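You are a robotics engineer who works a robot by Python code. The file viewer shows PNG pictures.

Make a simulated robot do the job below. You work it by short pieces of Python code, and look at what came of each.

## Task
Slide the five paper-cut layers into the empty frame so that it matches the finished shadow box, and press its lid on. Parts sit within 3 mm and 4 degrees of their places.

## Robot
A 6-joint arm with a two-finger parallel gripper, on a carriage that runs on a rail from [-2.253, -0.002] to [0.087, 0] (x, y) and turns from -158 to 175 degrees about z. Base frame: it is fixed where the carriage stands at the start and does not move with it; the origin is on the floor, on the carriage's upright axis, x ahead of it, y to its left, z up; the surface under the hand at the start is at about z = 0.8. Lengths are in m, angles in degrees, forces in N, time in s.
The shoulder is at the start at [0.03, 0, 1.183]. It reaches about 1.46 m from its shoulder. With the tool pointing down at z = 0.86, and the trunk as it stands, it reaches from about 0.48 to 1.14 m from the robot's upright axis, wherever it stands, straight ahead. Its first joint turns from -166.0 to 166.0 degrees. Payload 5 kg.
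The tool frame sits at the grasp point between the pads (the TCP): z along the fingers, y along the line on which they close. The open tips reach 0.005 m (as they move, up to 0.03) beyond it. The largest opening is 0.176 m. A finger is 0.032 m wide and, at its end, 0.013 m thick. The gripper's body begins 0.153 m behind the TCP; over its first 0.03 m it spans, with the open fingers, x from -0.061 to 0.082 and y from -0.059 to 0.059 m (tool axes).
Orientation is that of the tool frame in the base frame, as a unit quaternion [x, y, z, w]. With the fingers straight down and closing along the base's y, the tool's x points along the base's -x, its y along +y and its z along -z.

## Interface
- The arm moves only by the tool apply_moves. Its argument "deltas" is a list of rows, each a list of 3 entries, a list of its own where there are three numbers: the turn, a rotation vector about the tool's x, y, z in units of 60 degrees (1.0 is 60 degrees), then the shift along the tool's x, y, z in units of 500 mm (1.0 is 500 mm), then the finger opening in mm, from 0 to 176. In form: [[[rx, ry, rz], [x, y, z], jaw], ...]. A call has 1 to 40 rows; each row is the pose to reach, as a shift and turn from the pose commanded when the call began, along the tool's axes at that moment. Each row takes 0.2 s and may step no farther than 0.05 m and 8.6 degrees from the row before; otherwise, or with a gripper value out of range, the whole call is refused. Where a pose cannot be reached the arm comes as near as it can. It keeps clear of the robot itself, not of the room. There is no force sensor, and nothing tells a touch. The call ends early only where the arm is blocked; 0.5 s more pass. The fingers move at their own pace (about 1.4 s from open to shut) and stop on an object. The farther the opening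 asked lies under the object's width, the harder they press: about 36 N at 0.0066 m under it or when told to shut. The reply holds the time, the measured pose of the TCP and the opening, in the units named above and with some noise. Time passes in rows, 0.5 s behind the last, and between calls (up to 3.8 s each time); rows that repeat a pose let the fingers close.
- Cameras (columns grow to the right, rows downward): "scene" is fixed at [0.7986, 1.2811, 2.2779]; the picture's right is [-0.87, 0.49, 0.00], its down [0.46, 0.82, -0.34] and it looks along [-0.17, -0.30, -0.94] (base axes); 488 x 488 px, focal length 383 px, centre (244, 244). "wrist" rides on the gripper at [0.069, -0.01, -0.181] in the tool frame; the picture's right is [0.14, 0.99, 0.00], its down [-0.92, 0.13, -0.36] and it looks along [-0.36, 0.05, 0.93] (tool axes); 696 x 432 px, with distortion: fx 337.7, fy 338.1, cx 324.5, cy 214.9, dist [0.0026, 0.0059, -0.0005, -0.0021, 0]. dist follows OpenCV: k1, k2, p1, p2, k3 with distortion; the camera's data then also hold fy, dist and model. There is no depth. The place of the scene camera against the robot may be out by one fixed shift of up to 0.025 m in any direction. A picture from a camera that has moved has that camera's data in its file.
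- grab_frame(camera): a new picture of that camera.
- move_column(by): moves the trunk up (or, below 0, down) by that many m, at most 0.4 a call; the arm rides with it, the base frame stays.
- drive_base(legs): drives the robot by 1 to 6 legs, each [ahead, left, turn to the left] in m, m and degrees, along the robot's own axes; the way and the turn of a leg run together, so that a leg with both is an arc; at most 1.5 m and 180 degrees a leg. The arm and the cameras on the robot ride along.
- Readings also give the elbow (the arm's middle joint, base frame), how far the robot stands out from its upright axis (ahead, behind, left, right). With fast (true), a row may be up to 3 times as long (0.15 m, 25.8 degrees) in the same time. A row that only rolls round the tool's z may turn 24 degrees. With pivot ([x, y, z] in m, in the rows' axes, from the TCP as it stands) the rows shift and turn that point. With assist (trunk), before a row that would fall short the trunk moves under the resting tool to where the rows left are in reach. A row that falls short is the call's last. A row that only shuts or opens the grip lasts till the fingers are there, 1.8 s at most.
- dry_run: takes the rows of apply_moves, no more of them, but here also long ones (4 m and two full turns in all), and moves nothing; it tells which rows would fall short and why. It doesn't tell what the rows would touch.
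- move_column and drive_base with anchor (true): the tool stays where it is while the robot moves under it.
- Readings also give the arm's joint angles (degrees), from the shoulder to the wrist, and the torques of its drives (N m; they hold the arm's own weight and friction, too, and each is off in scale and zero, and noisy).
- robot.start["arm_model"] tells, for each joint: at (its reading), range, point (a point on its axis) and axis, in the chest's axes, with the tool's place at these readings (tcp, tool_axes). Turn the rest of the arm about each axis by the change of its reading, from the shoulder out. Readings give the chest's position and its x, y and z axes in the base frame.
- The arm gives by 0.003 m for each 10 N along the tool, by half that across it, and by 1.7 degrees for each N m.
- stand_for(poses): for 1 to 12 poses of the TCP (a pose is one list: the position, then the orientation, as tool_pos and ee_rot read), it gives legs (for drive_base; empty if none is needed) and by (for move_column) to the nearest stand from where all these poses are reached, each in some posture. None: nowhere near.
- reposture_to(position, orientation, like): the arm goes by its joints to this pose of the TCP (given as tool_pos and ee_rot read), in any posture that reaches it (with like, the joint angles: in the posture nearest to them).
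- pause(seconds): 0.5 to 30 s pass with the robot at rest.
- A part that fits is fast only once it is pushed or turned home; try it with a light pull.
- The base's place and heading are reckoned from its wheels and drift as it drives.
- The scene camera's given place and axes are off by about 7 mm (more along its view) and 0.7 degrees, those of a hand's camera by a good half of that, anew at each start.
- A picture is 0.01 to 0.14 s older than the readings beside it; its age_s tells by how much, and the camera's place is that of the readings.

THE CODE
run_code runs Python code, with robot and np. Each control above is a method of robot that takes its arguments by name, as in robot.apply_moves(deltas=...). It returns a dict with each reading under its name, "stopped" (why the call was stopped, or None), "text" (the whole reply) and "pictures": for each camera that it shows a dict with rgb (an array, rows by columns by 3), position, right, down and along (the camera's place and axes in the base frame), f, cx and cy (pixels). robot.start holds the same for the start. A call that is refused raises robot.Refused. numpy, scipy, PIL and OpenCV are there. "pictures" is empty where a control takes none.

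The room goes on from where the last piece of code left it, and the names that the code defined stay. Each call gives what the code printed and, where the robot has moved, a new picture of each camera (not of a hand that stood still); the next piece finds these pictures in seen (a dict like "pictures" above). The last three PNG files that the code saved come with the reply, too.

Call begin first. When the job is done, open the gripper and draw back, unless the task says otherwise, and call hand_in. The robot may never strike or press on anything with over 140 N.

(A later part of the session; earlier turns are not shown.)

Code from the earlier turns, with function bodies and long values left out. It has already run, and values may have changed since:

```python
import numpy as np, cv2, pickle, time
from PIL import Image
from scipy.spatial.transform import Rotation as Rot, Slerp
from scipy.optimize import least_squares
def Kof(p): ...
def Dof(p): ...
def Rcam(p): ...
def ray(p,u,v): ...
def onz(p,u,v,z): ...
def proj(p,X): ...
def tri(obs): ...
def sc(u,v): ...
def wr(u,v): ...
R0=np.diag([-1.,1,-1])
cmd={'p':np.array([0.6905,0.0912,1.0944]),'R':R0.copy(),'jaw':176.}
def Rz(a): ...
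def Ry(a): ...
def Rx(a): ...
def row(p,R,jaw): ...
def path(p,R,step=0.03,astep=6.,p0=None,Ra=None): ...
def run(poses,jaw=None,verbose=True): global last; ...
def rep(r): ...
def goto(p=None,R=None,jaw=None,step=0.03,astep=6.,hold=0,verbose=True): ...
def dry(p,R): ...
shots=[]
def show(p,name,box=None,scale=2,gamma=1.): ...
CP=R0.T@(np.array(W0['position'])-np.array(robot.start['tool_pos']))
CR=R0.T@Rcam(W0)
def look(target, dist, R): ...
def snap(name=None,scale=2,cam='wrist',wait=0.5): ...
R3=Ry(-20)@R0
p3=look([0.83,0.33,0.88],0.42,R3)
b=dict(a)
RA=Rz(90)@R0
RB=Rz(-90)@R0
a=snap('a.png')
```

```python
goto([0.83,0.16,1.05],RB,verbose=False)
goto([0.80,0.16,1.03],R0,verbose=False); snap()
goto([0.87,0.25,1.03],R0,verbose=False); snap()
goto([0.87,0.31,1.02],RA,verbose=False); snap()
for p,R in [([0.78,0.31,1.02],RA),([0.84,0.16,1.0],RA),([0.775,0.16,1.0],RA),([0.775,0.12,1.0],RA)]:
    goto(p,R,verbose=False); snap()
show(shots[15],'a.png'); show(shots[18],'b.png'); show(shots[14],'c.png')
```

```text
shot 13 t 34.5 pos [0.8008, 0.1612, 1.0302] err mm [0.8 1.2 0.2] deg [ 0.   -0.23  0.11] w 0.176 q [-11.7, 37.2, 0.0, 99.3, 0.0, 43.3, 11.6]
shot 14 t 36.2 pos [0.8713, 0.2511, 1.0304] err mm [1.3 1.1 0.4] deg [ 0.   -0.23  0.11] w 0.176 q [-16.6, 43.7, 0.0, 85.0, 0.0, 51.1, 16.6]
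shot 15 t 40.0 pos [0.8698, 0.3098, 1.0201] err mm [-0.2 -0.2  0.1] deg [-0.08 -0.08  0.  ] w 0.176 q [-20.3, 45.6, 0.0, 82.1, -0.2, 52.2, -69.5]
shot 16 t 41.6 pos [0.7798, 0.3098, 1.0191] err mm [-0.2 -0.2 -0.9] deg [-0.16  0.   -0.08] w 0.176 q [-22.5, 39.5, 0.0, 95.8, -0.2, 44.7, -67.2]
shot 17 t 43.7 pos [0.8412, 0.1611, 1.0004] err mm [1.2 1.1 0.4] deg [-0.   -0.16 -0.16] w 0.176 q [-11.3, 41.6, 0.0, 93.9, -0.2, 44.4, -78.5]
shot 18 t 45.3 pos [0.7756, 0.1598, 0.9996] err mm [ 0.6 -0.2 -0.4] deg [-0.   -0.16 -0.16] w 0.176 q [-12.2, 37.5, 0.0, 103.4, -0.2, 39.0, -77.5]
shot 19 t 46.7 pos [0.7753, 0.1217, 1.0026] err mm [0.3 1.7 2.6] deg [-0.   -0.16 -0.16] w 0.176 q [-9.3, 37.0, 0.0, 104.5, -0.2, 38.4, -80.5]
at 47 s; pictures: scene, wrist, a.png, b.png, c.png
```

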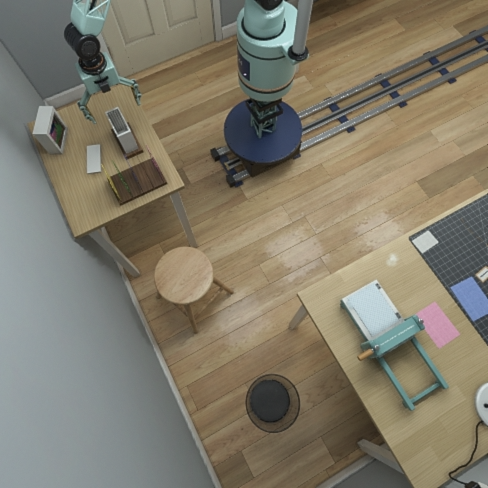

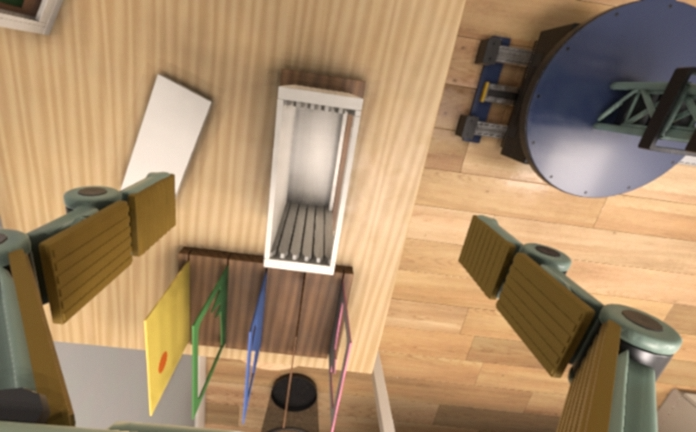

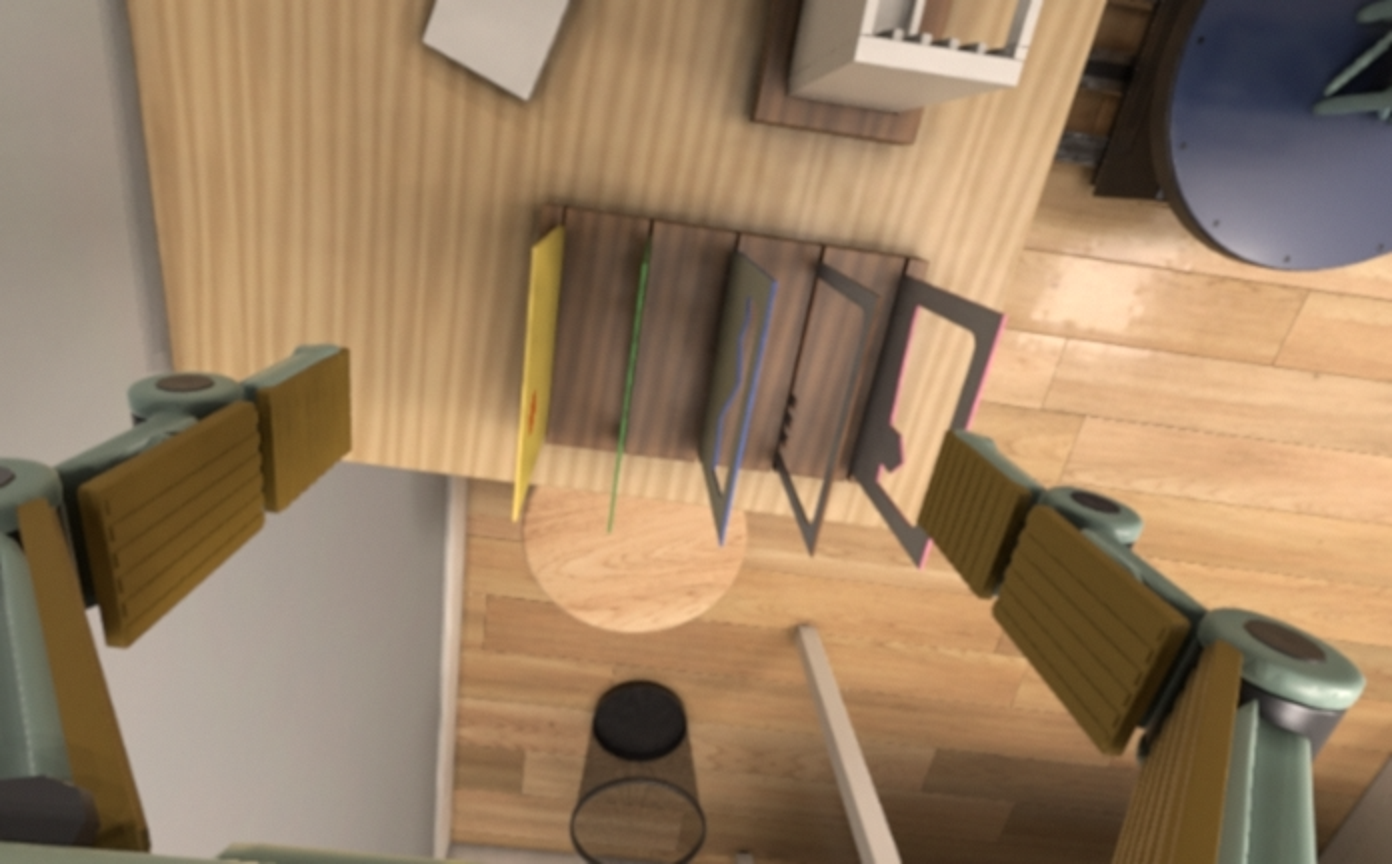

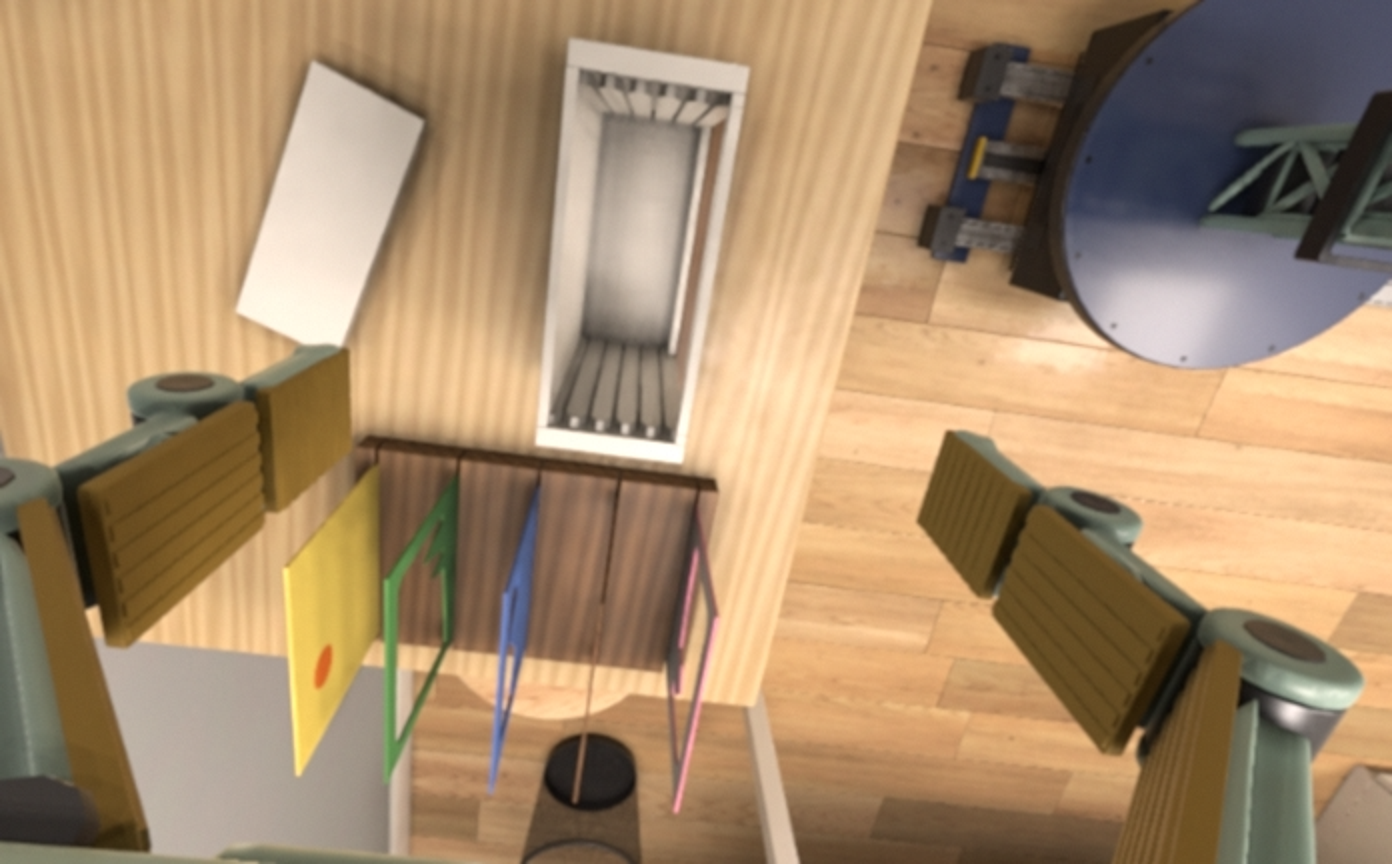

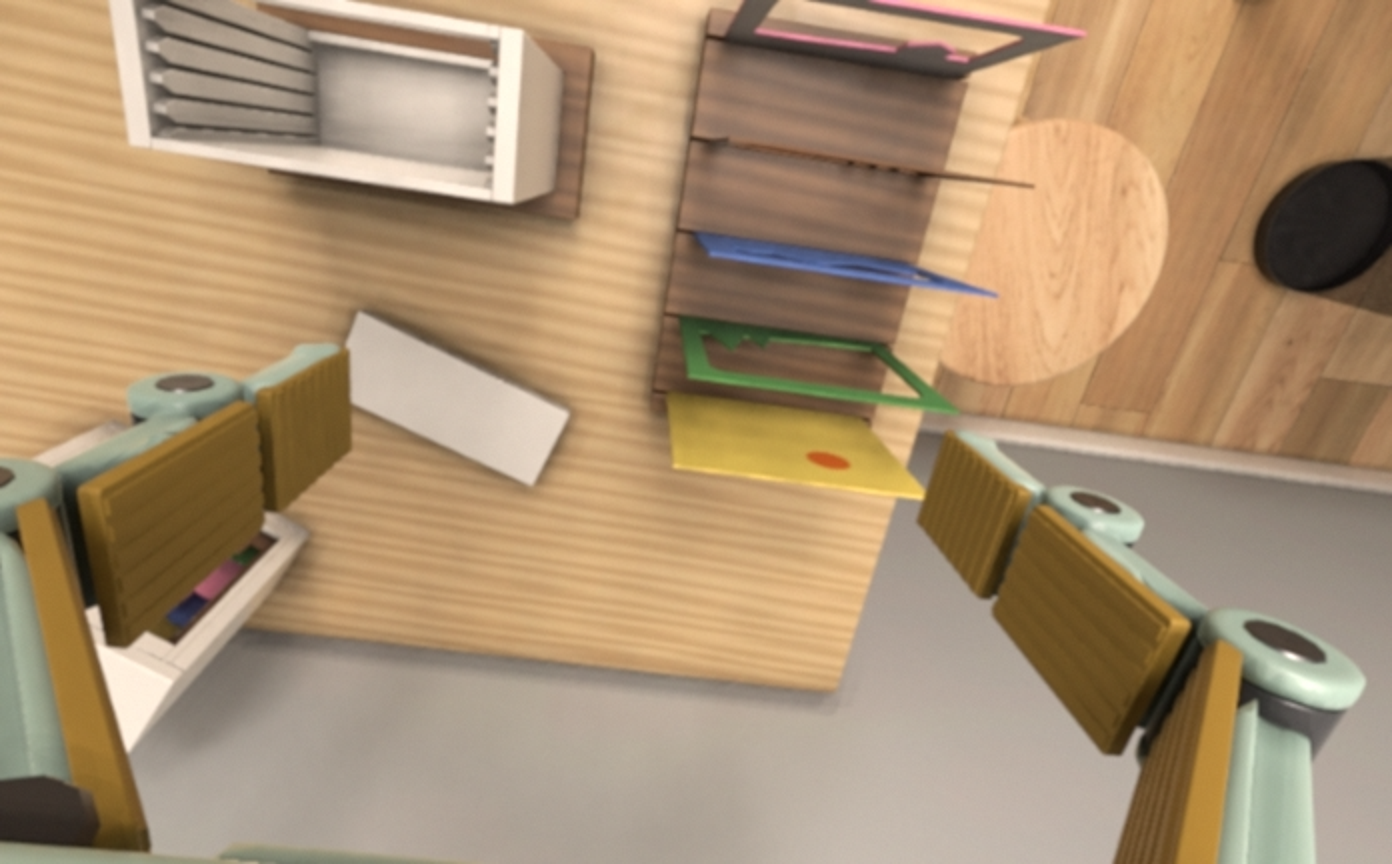

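```python
for i in [2,3,4,5,6,7,8,10,13,15,18]:
    p=shots[i]; Rt=Rot.from_quat(p['r']['ee_rot']).as_matrix()
    print(i,Rt.T@(p['position']-np.array(p['r']['tool_pos'])),Rot.from_matrix(CR.T@Rt.T@Rcam(p)).as_rotvec(degrees=True),p['r']['chest position'],p['r']['robot x, y, heading'])
man={6:{'F-+':(630,143),'F++':(801,169),'F+-':(725,530),'F--':(587,513),'L4':(1009,164),'L3':(1093,217),'L2':(932,433),'L1':(856,392)},
7:{'F+-':(754,393),'F--':(603,374),'L4':(1049,33),'L3':(1137,94),'L2':(963,336),'L1':(880,290)},
10:{'F-+':(567,611),'F++':(690,624),'F+-':(647,834),'F--':(542,825),'L4':(884,491),'L2':(836,676),'L1':(773,647)},
18:{'F+-':(570,39),'F--':(749,66),'F-+':(682,462),'F++':(536,445),'L2':(314,61),'L1':(425,121),'L3':(236,312)},
14:{'F+-':(130,146),'F++':(511,204),'F-+':(523,29),'L1':(358,311),'L4':(570,411),'L3':(532,486)},
15:{'L3':(423,41),'L4':(527,99),'F++':(855,61),'F-+':(1017,85)},
0:{'F--':(558,438),'F+-':(549,531),'F++':(788,561),'F-+':(808,472),'L1':(598,546),'L2':(568,598),'L3':(714,661),'L4':(746,615)},
1:{'L1':(725,103),'L2':(724,209),'L3':(967,203),'L4':(993,94)}}
man[2]=man.pop(1)
names=['F--','F+-','F++','F-+','L1','L2','L3','L4']
def orth(R):
    u,_,v=np.linalg.svd(R); return u@v
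def corr(p,c,d=None):
    q=dict(p); R=orth(Rcam(p)); pos=np.array(p['position'])+R@c[:3]; R=R@Rot.from_rotvec(c[3:6]).as_matrix()
    if d is not None: pos=pos+d[:3]; R=Rot.from_rotvec(d[3:]).as_matrix()@R
    q['position']=pos;q['right'],q['down'],q['along']=R.T; return q
X0=np.array([tri([(shots[i],*wr(*m[n])) for i,m in man.items() if n in m])[0] for n in names])
def res(x):
    c=x[:6];X=x[6:].reshape(-1,3);r=[]
    for i,m in man.items():
        q=corr(shots[i],c); uv=proj(q,X)
        for n,o in m.items(): r+=list(uv[names.index(n)]-wr(*o))
    return np.r_[r,c[:3]/0.01,c[3:]/0.02]
s=least_squares(res,np.r_[np.zeros(6),X0.ravel()]); cal=s.x[:6]; XP=s.x[6:].reshape(-1,3)
print(cal[:3],np.degrees(cal[3:]),np.std(s.fun),np.std(res(np.r_[np.zeros(6),X0.ravel()])));print(XP)
```

```text
2 [ 0.0692 -0.0087 -0.181 ] [-0.0274 -0.0288 -0.2391] [-0.0003, 0.0008, 1.1826] [-0.0, 0.0004, 0.3]
3 [ 0.0671 -0.0101 -0.1833] [ 0.2038  0.1113 -0.0013] [-0.0003, 0.0008, 1.1826] [-0.0, 0.0004, 0.3]
4 [ 0.0702 -0.0106 -0.1811] [-0.0546 -0.1671  0.0193] [-0.0003, 0.0008, 1.1826] [-0.0, 0.0004, 0.3]
5 [ 0.0686 -0.0095 -0.1815] [ 0.0525 -0.1074 -0.1348] [-0.0003, 0.0008, 1.1826] [-0.0, 0.0004, 0.3]
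6 [ 0.0701 -0.0099 -0.1823] [-0.1104 -0.0932 -0.0728] [-0.0003, 0.0008, 1.1826] [-0.0, 0.0004, 0.3]
7 [ 0.0701 -0.0099 -0.1808] [ 0.079  -0.0959  0.0025] [-0.0003, 0.0008, 1.1826] [-0.0, 0.0004, 0.3]
8 [ 0.0685 -0.0105 -0.1829] [ 0.0154 -0.039  -0.106 ] [-0.0003, 0.0008, 1.1826] [-0.0, 0.0004, 0.3]
10 [ 0.0698 -0.0097 -0.1821] [ 0.0975 -0.0171 -0.0938] [-0.0003, 0.0008, 1.1826] [-0.0, 0.0004, 0.3]
13 [ 0.07   -0.011  -0.1815] [0.0136 0.0293 0.0756] [-0.0003, 0.0008, 1.1826] [-0.0, 0.0004, 0.3]
15 [ 0.0686 -0.0096 -0.1814] [ 0.0785 -0.0164  0.0059] [-0.0003, 0.0008, 1.1826] [-0.0, 0.0004, 0.3]
18 [ 0.0682 -0.0099 -0.1836] [ 0.1311  0.134  -0.1003] [-0.0003, 0.0008, 1.1826] [-0.0, 0.0004, 0.3]
[-0.0004 -0.003  -0.0127] [-0.1958  0.2192 -0.1954] 0.5726192276839911 4.347750892313361
[[0.7581 0.0506 0.9497]
 [0.8158 0.0511 0.9494]
 [0.8154 0.1909 0.9505]
 [0.7577 0.1903 0.9503]
 [0.901  0.0798 0.8172]
 [0.9551 0.0607 0.8162]
 [1.0021 0.1923 0.8177]
 [0.9482 0.2115 0.8173]]
at 47 s; pictures: none, as the robot has not moved
```

```python
CPn=np.array([0.069,-0.01,-0.1815])
Rs=[Rot.from_quat(p['r']['ee_rot']).as_matrix().T@Rcam(p) for p in shots[2:]]
CRn=orth(np.mean(Rs,0)); print(CRn, np.mean([Rot.from_quat(p['r']['ee_rot']).as_matrix().T@(p['position']-np.array(p['r']['tool_pos'])) for p in shots[2:]],0))
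def toolcam(c):
    q=dict(shots[5]); q['position']=CPn; q['right'],q['down'],q['along']=CRn.T; return corr(q,c)
for c in [np.zeros(6),cal]:
    q=toolcam(c)
    for (u,v),y in [((349,347),-.088),((351,452),-.088),((950,431),.088),((918,522),.088)]:
        o,d=ray(q,*wr(u,v)); print(o+d*(y-o[1])/d[1])
from scipy.ndimage import map_coordinates, gaussian_filter
def edge_pts(p,q,A,B,chan,n=14,half=3.5,t0=0.1,t1=0.9,sign=0):
    # sub-pixel edge points near the projection of segment AB
    ts=np.linspace(t0,t1,n); P=A[None]+(B-A)[None]*ts[:,None]; uv=proj(q,P); uv2=proj(q,P+(B-A)*0.01)
    out=[]
    ss=np.arange(-half-1,half+1.01,0.25)
    for a,b,t in zip(uv,uv2,ts):
        if not(6<a[0]<690 and 6<a[1]<420): continue
        tg=(b-a)/np.linalg.norm(b-a); nn=np.array([-tg[1],tg[0]])
        pr=np.mean([map_coordinates(chan,[(a[1]+k*tg[1]+ss*nn[1]),(a[0]+k*tg[0]+ss*nn[0])],order=1) for k in(-1,0,1)],0)
        g=np.gradient(gaussian_filter(pr,2),0.25); g=np.abs(g) if sign==0 else g*sign
        j=4+np.argmax(g[4:-4])
        if j in(4,len(ss)-5): continue
        off=ss[j]+0.25*0.5*(g[j-1]-g[j+1])/(g[j-1]-2*g[j]+g[j+1]-1e-9)
        out.append((a+off*nn,g[j],t))
    return out
fm=np.zeros((432,696),np.uint8)
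cv2.fillPoly(fm,[np.array([(0,222),(55,215),(60,180),(140,170),(180,166),(182,232),(140,262),(70,330),(80,432),(0,432)]),np.array([(452,262),(470,208),(495,210),(525,236),(575,245),(580,275),(690,320),(696,432),(550,432),(555,380),(490,305)])],1)
def collect(XP,cal,ids,dd=None):
    obs=[]
    for i in ids:
        p=shots[i]; q=corr(p,cal,None if dd is None else dd.get(i)); ch=p['rgb'][:,:,2].astype(float)
        for a,b in [(0,1),(1,2),(2,3),(3,0),(4,5),(5,6),(6,7),(7,4)]:
            A,B=XP[a],XP[b]; cen=XP[:4].mean(0) if a<4 else XP[4:].mean(0)
            outw=(A+B)/2-cen; outw[2]=0; outw/=np.linalg.norm(outw)
            if (q['position']-A)@outw>0: continue   # only silhouette edges
            for uv,g,t in edge_pts(p,q,A,B,ch):
                if g>10 and not fm[int(uv[1]),int(uv[0])]: obs.append((i,a,b,uv))
    return obs
ids=[0]+list(range(2,20))
obs=collect(XP,cal,ids); print(len(obs))
```

```text
[[ 0.1383 -0.9231 -0.3589]
 [ 0.9904  0.1289  0.0501]
 [-0.     -0.3624  0.932 ]] [ 0.069  -0.0099 -0.1817]
[ 0.0098 -0.088   0.0067]
[-0.0228 -0.088   0.0065]
[0.0096 0.088  0.0041]
[-0.022   0.088   0.0057]
[ 0.0167 -0.088  -0.0056]
[-0.0159 -0.088  -0.0056]
[ 0.0163  0.088  -0.0058]
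[-0.0154  0.088  -0.0046]
1059
at 47 s; pictures: none, as the robot has not moved
```

```python
def rect(v):
    cx,cy,z,a,w,l=v; R=Rz(np.degrees(a)); return np.array([[cx,cy,z]+R@np.array([sx*w/2,sy*l/2,0]) for sx,sy in[(-1,-1),(1,-1),(1,1),(-1,1)]])
fv=np.array([0.7868,0.1207,0.950,0.002,0.0577,0.1397]); lv=np.array([0.9516,0.136,0.817,np.radians(-19.6),0.0574,0.1397])
def bundle(obs,cal,fv,lv,ids,fixz=None):
    byi={i:[o for o in obs if o[0]==i] for i in ids}
    pre={}
    for i in ids:
        if byi[i]:
            n=cv2.undistortPoints(np.array([o[3] for o in byi[i]])[:,None,:],Kof(shots[i]),Dof(shots[i]))[:,0]
            pre[i]=(np.c_[n,np.ones(len(n))],np.array([o[1] for o in byi[i]]),np.array([o[2] for o in byi[i]]))
    def res(x):
        c=x[:6];X=np.r_[rect(x[6:12]),rect(x[12:18])];r=[]
        for k,i in enumerate(ids):
            d=x[18+6*k:24+6*k]; r.append(d[:3]/0.0006); r.append(d[3:]/0.0015)
            if i not in pre: continue
            q=corr(shots[i],c,d); Xc=(X-q['position'])@Rcam(q); n,a,b=pre[i]
            L=np.cross(Xc[a],Xc[b]); L/=np.linalg.norm(L[:,:2],axis=1)[:,None]
            r.append((L*n).sum(1)*338/0.5)
        r.append(c[:3]/0.01); r.append(c[3:]/0.02)
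        if fixz is not None: r.append([((CRn@c[:3])[2]-fixz)/1e-5])
        return np.concatenate(r)
    s=least_squares(res,np.r_[cal,fv,lv,np.zeros(6*len(ids))],loss='soft_l1',x_scale=1e-3)
    cov=np.linalg.inv(s.jac.T@s.jac); sd=np.sqrt(np.diag(cov))
    print('cost',s.cost,'cal tool mm',CRn@s.x[:3]*1000,'deg',np.degrees(s.x[3:6]),'sd',sd[:3]*1000,np.degrees(sd[3:6])); print(s.x[6:12],sd[6:12]);print(s.x[12:18])
    return s.x[:6],s.x[6:12],s.x[12:18],{i:s.x[18+6*k:24+6*k] for k,i in enumerate(ids)}
cal,fv,lv,dd=bundle(obs,cal,fv,lv,ids)
obs=collect(np.r_[rect(fv),rect(lv)],cal,ids,dd); print(len(obs),[sum(o[0]==i for o in obs) for i in ids])
cal,fv,lv,dd=bundle(obs,cal,fv,lv,ids)
for i in ids: print(i,dd[i][:3]*1000,np.degrees(dd[i][3:]))
q=toolcam(cal)
for (u,v),y in [((349,347),-.088),((351,452),-.088),((950,431),.088),((918,522),.088)]:
    o,d=ray(q,*wr(u,v)); print(o+d*(y-o[1])/d[1])
```

```text
cost 98.28212195304954 cal tool mm [ 7.878  -1.6115 -5.0399] deg [-0.2951  0.2747 -0.1544] sd [0.2784 0.6337 1.2378] [0.0477 0.0523 0.0887]
[0.7867 0.121  0.9452 0.003  0.0581 0.14  ] [0.0003 0.0002 0.0015 0.0018 0.0001 0.0003]
[ 0.8533  0.1715  0.8132 -0.3456  0.2662  0.14  ]
856 [61, 16, 16, 28, 64, 76, 56, 49, 45, 53, 42, 32, 63, 46, 5, 2, 64, 75, 63]
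cost 176.14247806029306 cal tool mm [ 7.9059 -1.6511 -5.0008] deg [-0.2892  0.2823 -0.1744] sd [0.2895 0.6546 1.2459] [0.052  0.0535 0.0888]
[0.7867 0.121  0.945  0.0026 0.0582 0.1401] [0.0003 0.0002 0.0015 0.0018 0.0001 0.0003]
[ 0.8534  0.1717  0.8126 -0.3467  0.2665  0.1402]
0 [-0.7724 -0.0394 -0.0632] [ 0.005   0.0684 -0.0285]
2 [0.1644 0.062  0.1012] [ 0.0188 -0.0333 -0.0186]
3 [-0.1281 -0.3047 -0.2403] [-0.0277  0.0232 -0.0223]
4 [-0.0729 -0.1247  0.0449] [-0.0197  0.0068  0.0443]
5 [ 0.47   -0.3079 -0.5449] [-0.0292  0.0212 -0.0082]
6 [ 0.1502 -0.1665 -0.4075] [-0.0135  0.0369  0.0345]
7 [ 0.6044 -0.2171  0.1734] [ 0.0125 -0.0173  0.0746]
8 [-6.3795  1.2564  0.371 ] [ 0.0146 -0.7398 -0.0294]
9 [-0.1216  0.2252 -0.0747] [ 0.0507 -0.0015 -0.0165]
10 [ 0.1313 -0.2971  0.0579] [-0.056   0.0232 -0.0096]
11 [ 0.1117 -0.0108 -0.3594] [ 0.017  -0.0075 -0.0175]
12 [-0.064   0.0799  0.1525] [-0.0005 -0.0106 -0.0331]
13 [ 0.1407 -0.0002 -0.2118] [-0.0002  0.0583  0.0088]
14 [-0.1541  0.0458  1.2411] [ 0.0059 -0.026   0.0631]
15 [ 0.0511 -0.0665 -0.0475] [-0.0085 -0.0048  0.0403]
16 [-0.0259 -0.072  -0.0064] [-0.0101  0.0041 -0.005 ]
17 [ 0.1236 -0.0488 -0.1543] [0.0421 0.0449 0.0178]
18 [-0.3771  0.3897  0.0457] [ 0.0569 -0.0472 -0.0391]
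19 [0.3446 0.3016 0.5221] [ 0.0062 -0.0332 -0.0449]
[ 0.017  -0.088   0.0003]
[-0.0156 -0.088   0.0003]
[ 0.0167  0.088  -0.0004]
[-0.0149  0.088   0.0007]
at 47 s; pictures: none, as the robot has not moved
```

```python
def bundle(obs,cal,fv,lv,ids,fixz=None):
    byi={i:[o for o in obs if o[0]==i] for i in ids}
    pre={}
    for i in ids:
        if byi[i]:
            n=cv2.undistortPoints(np.array([o[3] for o in byi[i]])[:,None,:],Kof(shots[i]),Dof(shots[i]))[:,0]
            pre[i]=(np.c_[n,np.ones(len(n))],np.array([o[1] for o in byi[i]]),np.array([o[2] for o in byi[i]]))
    def res(x):
        c=x[:6];X=np.r_[rect(x[6:12]),rect(x[12:18])];r=[]
        for k,i in enumerate(ids):
            d=x[18+6*k:24+6*k]; r.append(d[:3]/0.0006); r.append(d[3:]/0.0012)
            if i not in pre: continue
            q=corr(shots[i],c,d); Xc=(X-q['position'])@Rcam(q); n,a,b=pre[i]
            L=np.cross(Xc[a],Xc[b]); L/=np.linalg.norm(L[:,:2],axis=1)[:,None]
            e=(L*n).sum(1)*338/0.5; r.append(np.sign(e)*np.sqrt(2*(np.sqrt(1+e*e)-1)))
        r.append(c[:3]/0.01); r.append(c[3:]/0.02); r.append([(x[16]-x[10])/1e-4])
        return np.concatenate(r)
    s=least_squares(res,np.r_[cal,fv,lv,np.zeros(6*len(ids))],x_scale=1e-3)
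    cov=np.linalg.inv(s.jac.T@s.jac); sd=np.sqrt(np.diag(cov))
    print('cost',s.cost,'cal tool mm',CRn@s.x[:3]*1000,'deg',np.degrees(s.x[3:6]),'sd',sd[:3]*1000,np.degrees(sd[3:6])); print(s.x[6:12],sd[6:12]);print(s.x[12:18])
    return s.x[:6],s.x[6:12],s.x[12:18],{i:s.x[18+6*k:24+6*k] for k,i in enumerate(ids)}
lv=np.array([0.9516,0.136,0.8126,-0.346,0.058,0.14])
obs=collect(np.r_[rect(fv),rect(lv)],cal,ids)
cal,fv,lv,dd=bundle(obs,cal,fv,lv,ids)
obs=collect(np.r_[rect(fv),rect(lv)],cal,ids,dd); print(len(obs),[sum(o[0]==i for o in obs) for i in ids])
cal,fv,lv,dd=bundle(obs,cal,fv,lv,ids)
print(np.std([dd[i] for i in ids],0)*1000)
goto([0.775,0.2,1.05],RA,verbose=False)
goto(jaw=30,hold=5); a=snap('a.png')
goto(jaw=0,hold=3); a=snap('b.png')
```

```text
cost 36.00326517227433 cal tool mm [ 7.7465 -1.3966 -4.8987] deg [-0.2733  0.2546 -0.1727] sd [0.2318 0.5463 1.0466] [0.0397 0.0423 0.075 ]
[0.7867 0.121  0.9453 0.0025 0.0581 0.1398] [0.0002 0.0002 0.0013 0.0016 0.0001 0.0003]
[ 0.9513  0.1363  0.813  -0.3454  0.0581  0.1398]
1067 [70, 28, 25, 37, 84, 98, 68, 70, 54, 65, 55, 44, 84, 58, 16, 14, 65, 78, 54]
cost 35.71903802959909 cal tool mm [ 7.7476 -1.407  -4.8893] deg [-0.2733  0.2563 -0.173 ] sd [0.232  0.5451 1.0458] [0.0393 0.0423 0.0748]
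[0.7867 0.121  0.9453 0.0025 0.0581 0.1398] [0.0002 0.0002 0.0013 0.0016 0.0001 0.0003]
[ 0.9513  0.1363  0.813  -0.3454  0.0581  0.1398]
[0.2537 0.2567 0.4823 0.3833 0.4377 0.5184]
t 50.6 pos [0.7753, 0.2002, 1.051] err mm [0.3 0.2 1. ] deg [-0.24  0.08  0.  ] w 0.0293 q [-15.1, 35.1, 0.0, 100.6, -0.3, 44.3, -74.6]
shot 20 t 51.1 pos [0.7753, 0.2002, 1.051] err mm [0.3 0.2 1. ] deg [-0.24  0.08  0.  ] w 0.0293 q [-15.1, 35.1, 0.0, 100.6, -0.3, 44.3, -74.6]
t 52.5 pos [0.7753, 0.2002, 1.0509] err mm [0.3 0.2 0.9] deg [-0.24  0.08  0.  ] w 0.0 q [-15.1, 35.1, 0.0, 100.6, -0.3, 44.3, -74.6]
shot 21 t 53.0 pos [0.7753, 0.2002, 1.0509] err mm [0.3 0.2 0.9] deg [-0.24  0.08  0.  ] w 0.0 q [-15.1, 35.1, 0.0, 100.6, -0.3, 44.3, -74.6]
at 53 s; pictures: scene, wrist, a.png, b.png
```

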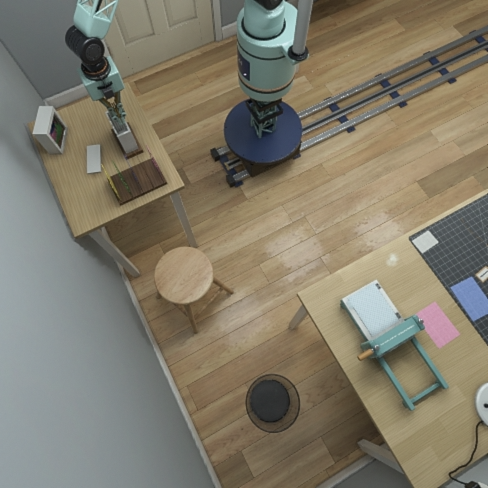

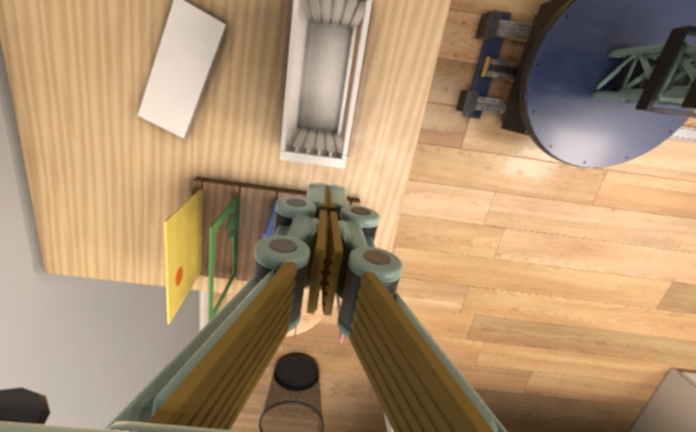

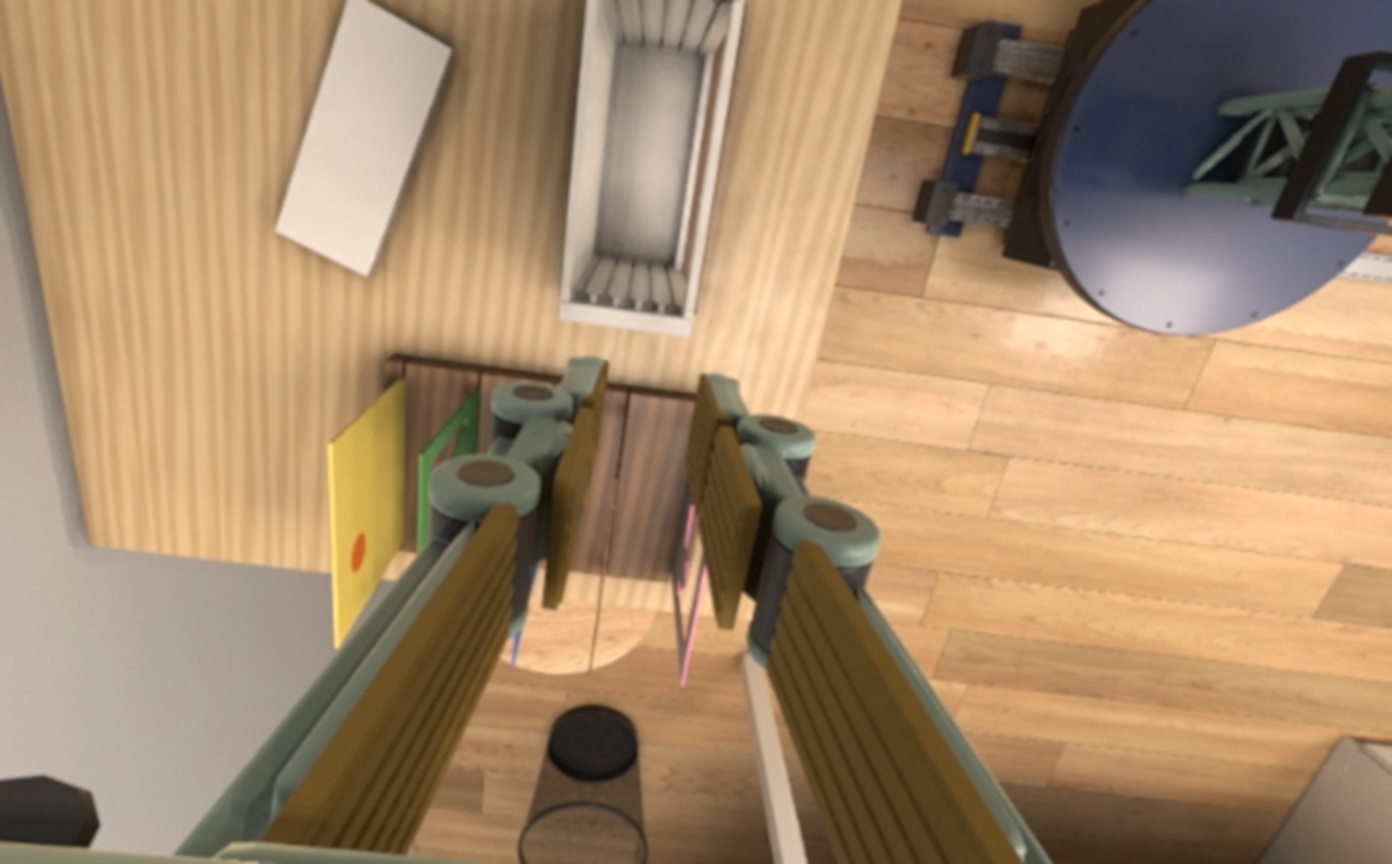

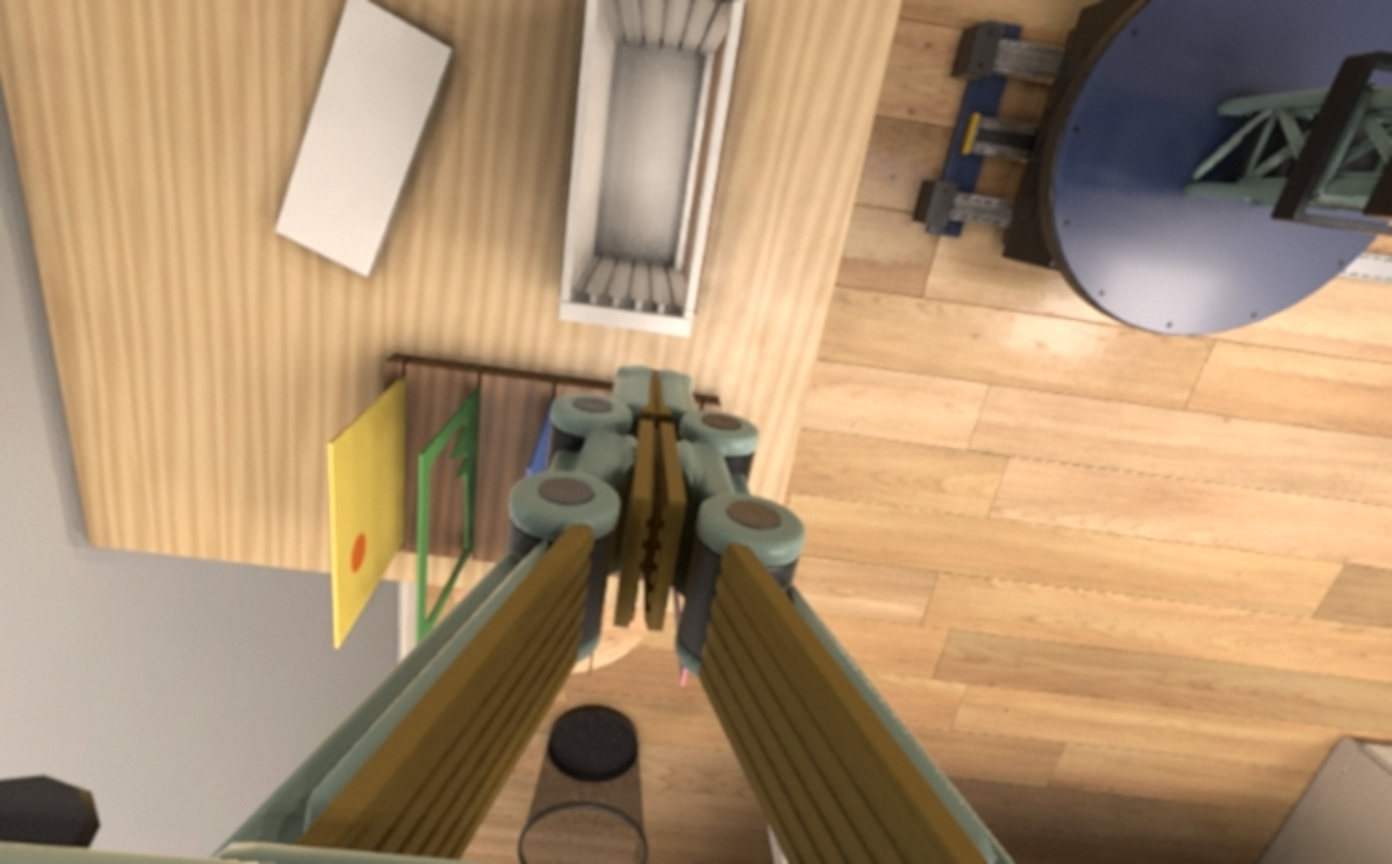

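```python
TC=toolcam(cal)
for (u,v) in [(657,371),(607,362),(701,374)]:
    o,d=ray(TC,*wr(u,v)); print(o+d*(0.0163-o[0])/d[0])
def cs(i): return corr(shots[i],cal,dd.get(i))
L={'pink+':{10:(545,131),18:(677,811),15:(922,567),14:(1085,35)},'pink-':{10:(522,433),18:(716,615),15:(1003,315)},
'brown+':{18:(576,803),15:(812,554),14:(1034,185),10:(682,153)},'brown-':{10:(641,449),15:(877,296),18:(603,603)},
'blue+':{10:(797,170),18:(491,793),15:(722,546),14:(997,295)},'blue-':{10:(738,463),18:(504,594),15:(776,281),14:(712,254)},
'green+':{10:(933,191),18:(387,781),15:(610,533),14:(957,411)},'green-':{10:(853,477),18:(387,581),14:(688,377)},
'yel+':{10:(1043,208),18:(298,774),15:(514,521),14:(923,497)},'yel-':{18:(286,568),15:(532,247),14:(673,467)},
'rack':{10:(557,119),15:(848,478)},'rack2':{15:(542,203),18:(368,441)},'stand':{6:(616,118),10:(573,467)},'table':{10:(453,24),18:(755,706)},'table2':{10:(1347,161),14:(837,690)}}
LP={}
for k,m in L.items():
    X,e=tri([(cs(i),*wr(*o)) for i,o in m.items()]); LP[k]=X; print(k,X,e)
def rectify(q,O,U,V,nu,nv,res):
    uu,vv=np.meshgrid(np.arange(nu),np.arange(nv)); P=O+res*(uu.reshape(-1,1)*U+vv.reshape(-1,1)*V)
    c=(P-q['position'])@Rcam(q); x=c[:,0]/c[:,2];y=c[:,1]/c[:,2]; k1,k2,p1,p2,k3=Dof(q); r2=x*x+y*y; f=1+k1*r2+k2*r2*r2
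    xd=x*f+2*p1*x*y+p2*(r2+2*x*x); yd=y*f+p1*(r2+2*y*y)+2*p2*x*y
    return cv2.remap(q['rgb'],(q['f']*xd+q['cx']).reshape(nv,nu).astype(np.float32),(q.get('fy',q['f'])*yd+q['cy']).reshape(nv,nu).astype(np.float32),cv2.INTER_CUBIC)
FR=Rz(np.degrees(fv[3])); FC=fv[:3].copy()
def grid(im,res,u0,v0,step=0.01,vs=1):
    im=im.copy()
    for k in range(-30,31):
        x=int(round((k*step-u0)/res))
        if 0<=x<im.shape[1]: im[:10,x]=(255,0,0); im[-10:,x]=(255,0,0); cv2.putText(im,str(int(round(k*step*1000))),(x-8,24),0,0.4,(255,0,0))
        y=int(round((k*step-v0)*vs/res))
        if 0<=y<im.shape[0]: im[y,:10]=(255,0,0); im[y,-10:]=(255,0,0); cv2.putText(im,str(int(round(k*step*1000))),(12,y+4),0,0.4,(255,0,0))
    return im
ims=[grid(rectify(cs(i),FC+FR@[-0.035,0.08,0],FR[:,0],-FR[:,1],420,960,1/6000),1/6000,-0.035,0.08,vs=-1) for i in(6,19,18)]
Image.fromarray(np.hstack(ims)).save('a.png')
ims=[grid(rectify(cs(i),FC+FR@[-0.035,s*0.0565,0.01],FR[:,0],-FR[:,2],420,900,1/6000),1/6000,-0.035,0.01,vs=-1) for i,s in((10,-1),(6,-1),(19,1))]
Image.fromarray(np.hstack(ims)).save('b.png')
```

```text
[0.0163 0.0004 0.0211]
[ 0.0163 -0.0158  0.0235]
[0.0163 0.0149 0.0247]
pink+ [0.7279 0.3911 0.9335] [array([-1.6,  0.6]), array([-0.6, -0.2]), array([-0.9,  1. ]), array([-0.6, -0.4])]
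pink- [0.7285 0.2698 0.9314] [array([-0.7,  0.3]), array([-0.1,  0.1]), array([-0.7,  0.1])]
brown+ [0.78   0.3913 0.9338] [array([-0.2, -0.9]), array([0.4, 1.2]), array([-0.2,  0.3]), array([-0.1,  0.4])]
brown- [0.781  0.2698 0.9315] [array([-0.5,  0.1]), array([0.2, 0.6]), array([-0.7, -0.5])]
blue+ [0.8234 0.3918 0.9335] [array([-0.5,  0.2]), array([0. , 0.1]), array([-0.2, -0.2]), array([0.3, 0.2])]
blue- [0.8243 0.27   0.9337] [array([-0.5,  0.4]), array([0.4, 0. ]), array([-0.9,  1.1]), array([-0.8,  0.2])]
green+ [0.8761 0.392  0.9328] [array([-1.2,  0. ]), array([0. , 0.5]), array([-0.4, -0.8]), array([0.5, 0.7])]
green- [0.8768 0.2703 0.9332] [array([-0.3,  0.4]), array([-0.5, -0.4]), array([ 0.9, -0.2])]
yel+ [0.92   0.3914 0.933 ] [array([-1.1,  0.9]), array([ 0.1, -0.6]), array([-0. , -1.1]), array([2.4, 1. ])]
yel- [0.9208 0.27   0.9327] [array([-0.8, -0.3]), array([0.6, 0.3]), array([ 0.2, -0.1])]
rack [0.7193 0.4031 0.8032] [array([ 3.1, -1.7]), array([ 2.8, -1. ])]
rack2 [0.9348 0.2628 0.8059] [array([1.5, 1.2]), array([-1.5, -0.9])]
stand [0.7458 0.2035 0.8182] [array([0.5, 0.1]), array([-0.4, -0. ])]
table [0.6579 0.4375 0.8023] [array([-1. , -0.1]), array([-0.7, -0.2])]
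table2 [1.1519 0.4415 0.8004] [array([-0.2,  0. ]), array([0. , 0.1])]
at 53 s; pictures: a.png, b.png
```

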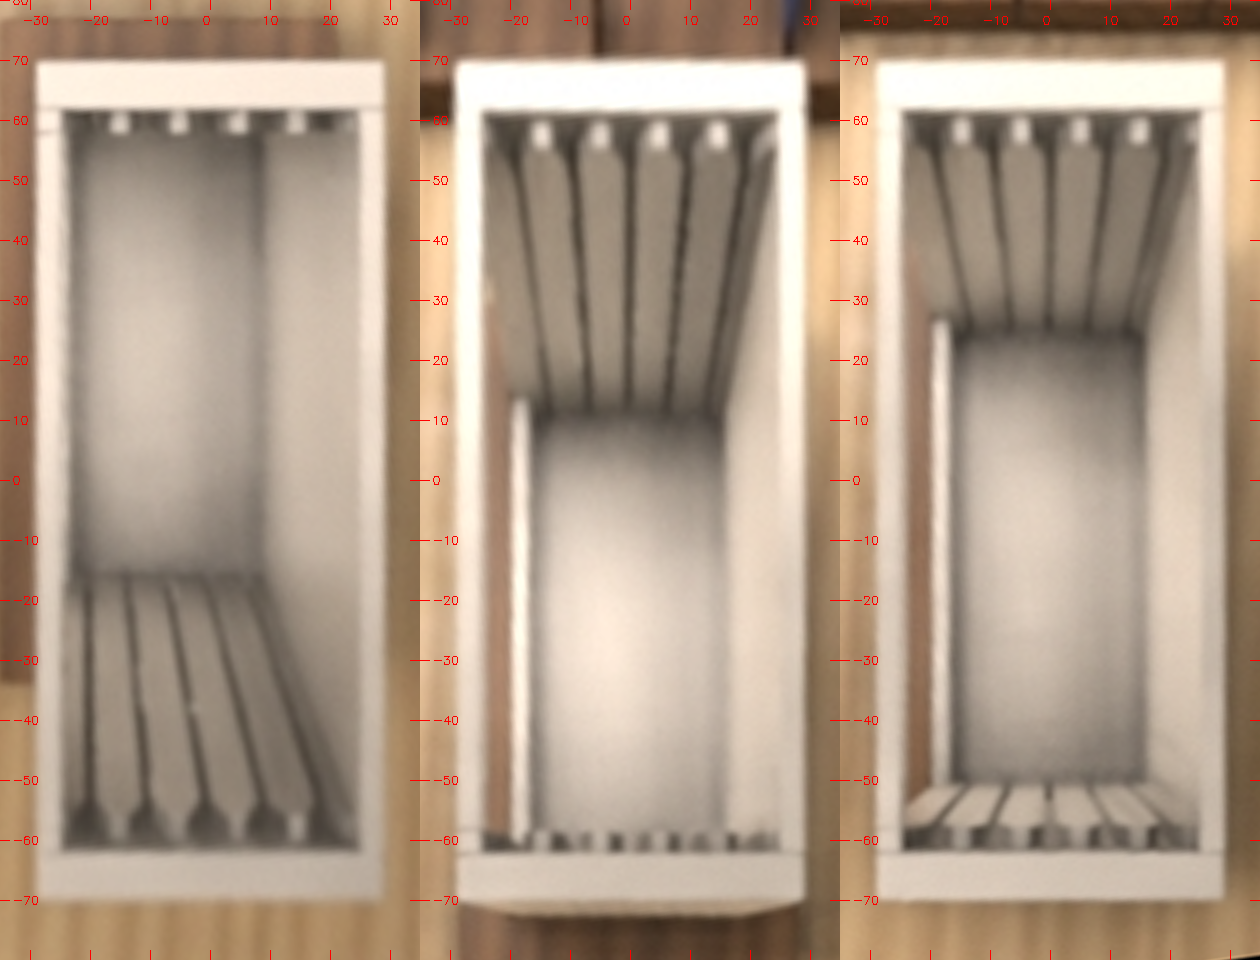

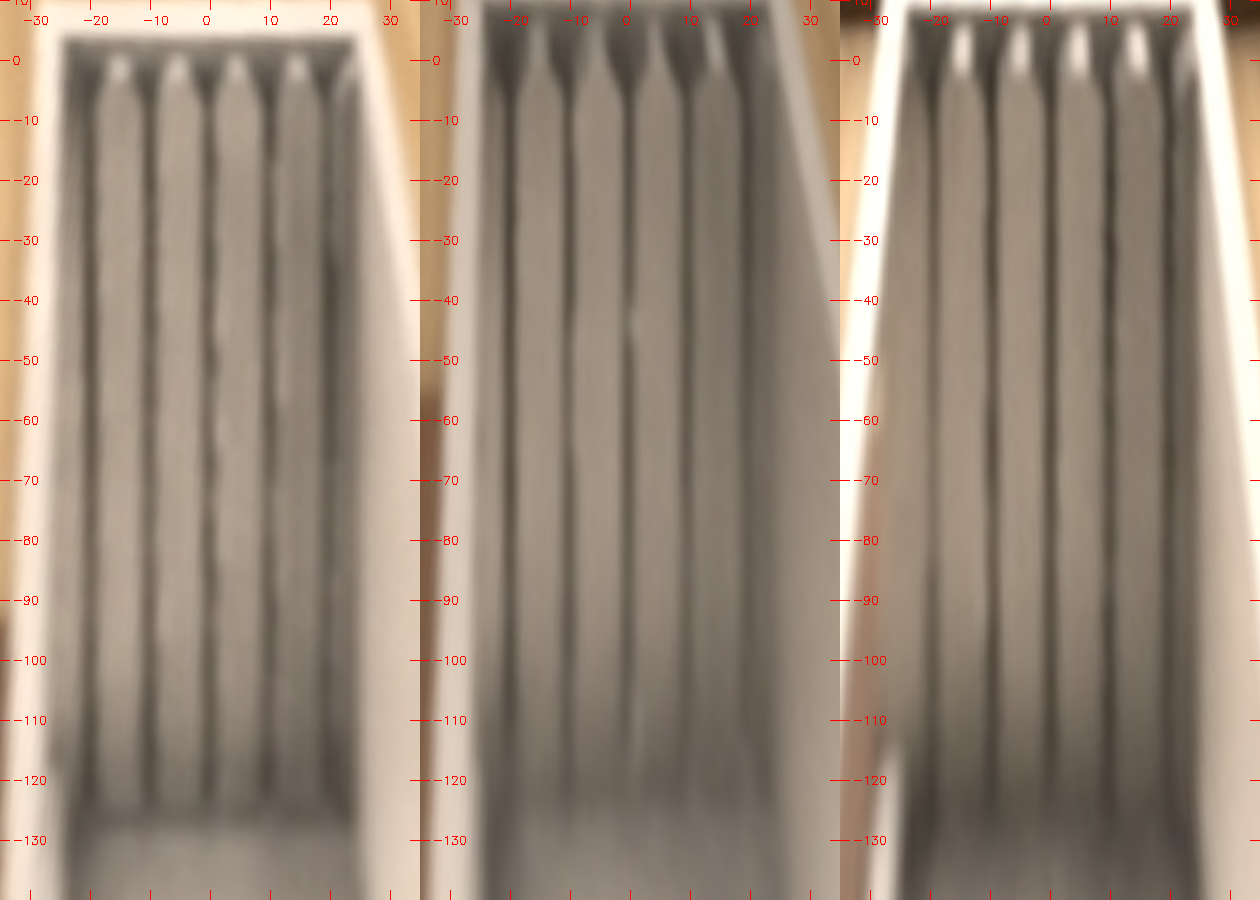

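```python
def tpose(p):
    Rt=orth(Rcam(p))@CRn.T; return np.array(p['position'])-Rt@CPn,Rt
CPn=np.array([0.069,-0.0099,-0.1817])
cal[:3]=cal[:3]; TC=toolcam(cal)
for i in range(5,22):
    pt,Rt=tpose(shots[i]); print(i,np.round((pt-shots[i]['cmd'][0])*1000,1),np.round(Rot.from_matrix(Rt@shots[i]['cmd'][1].T).as_rotvec(degrees=True),2))
def meas(name=None,wait=0.5):
    p=snap(name,wait=wait); pt,Rt=tpose(p); print('   cam-based',pt,'err',np.round((pt-cmd['p'])*1000,1),np.round(Rot.from_matrix(Rt@cmd['R'].T).as_rotvec(degrees=True),2)); return p
goto([0.85,0.28,1.05],R0,jaw=24,verbose=False)
RR=Rz(0.35)@RB
goto([0.9223,0.3307,1.03],RR,verbose=False)
goto([0.9223,0.3307,0.975],RR,step=0.015,verbose=False)
a=meas('a.png')
```

```text
5 [-0.6  0.3  1.2] [-0.01  0.27  0.03]
6 [ 0.8 -1.3  1.6] [-0.08  0.3  -0.02]
7 [ 0.2 -1.   1.1] [-0.06  0.13 -0.1 ]
8 [-0.6 -0.6  1.3] [-0.12  0.11  0.03]
9 [ 1.   0.1 -0.2] [-0.12  0.15  0.02]
10 [-0.9  0.3 -1.2] [-0.03  0.1   0.02]
11 [-0.6 -0.8 -0.3] [-0.12  0.12  0.02]
12 [1.4 0.3 0.3] [-0.03  0.03  0.07]
13 [-0.1  0.3  0. ] [ 0.1  -0.25 -0.  ]
14 [ 0.6  1.  -1.6] [-0.05 -0.14  0.02]
15 [-0.5  0.1 -0.3] [-0.12 -0.06 -0.07]
16 [-0.5  0.1  2. ] [-0.09  0.01 -0.05]
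17 [0.6 1.7 1.4] [-0.05 -0.16 -0.15]
18 [0.1 0.3 1.4] [-0.1  -0.05 -0.08]
19 [-0.7  0.6  1. ] [-0.1  -0.07 -0.08]
20 [-2.2  0.7 -0.2] [-0.23 -0.08 -0.03]
21 [-2.2  0.7 -0.2] [-0.23 -0.08 -0.03]
shot 22 t 61.6 pos [0.9217, 0.3303, 0.977] err mm [-0.6 -0.4  2. ] deg [-0.24 -0.08  0.14] w 0.0241 q [-20.4, 52.3, 0.0, 73.1, -0.2, 54.7, 110.1]
   cam-based [0.9215 0.3302 0.9756] err [-0.8 -0.5  0.6] [-0.19  0.01  0.11]
at 62 s; pictures: scene, wrist, a.png
```

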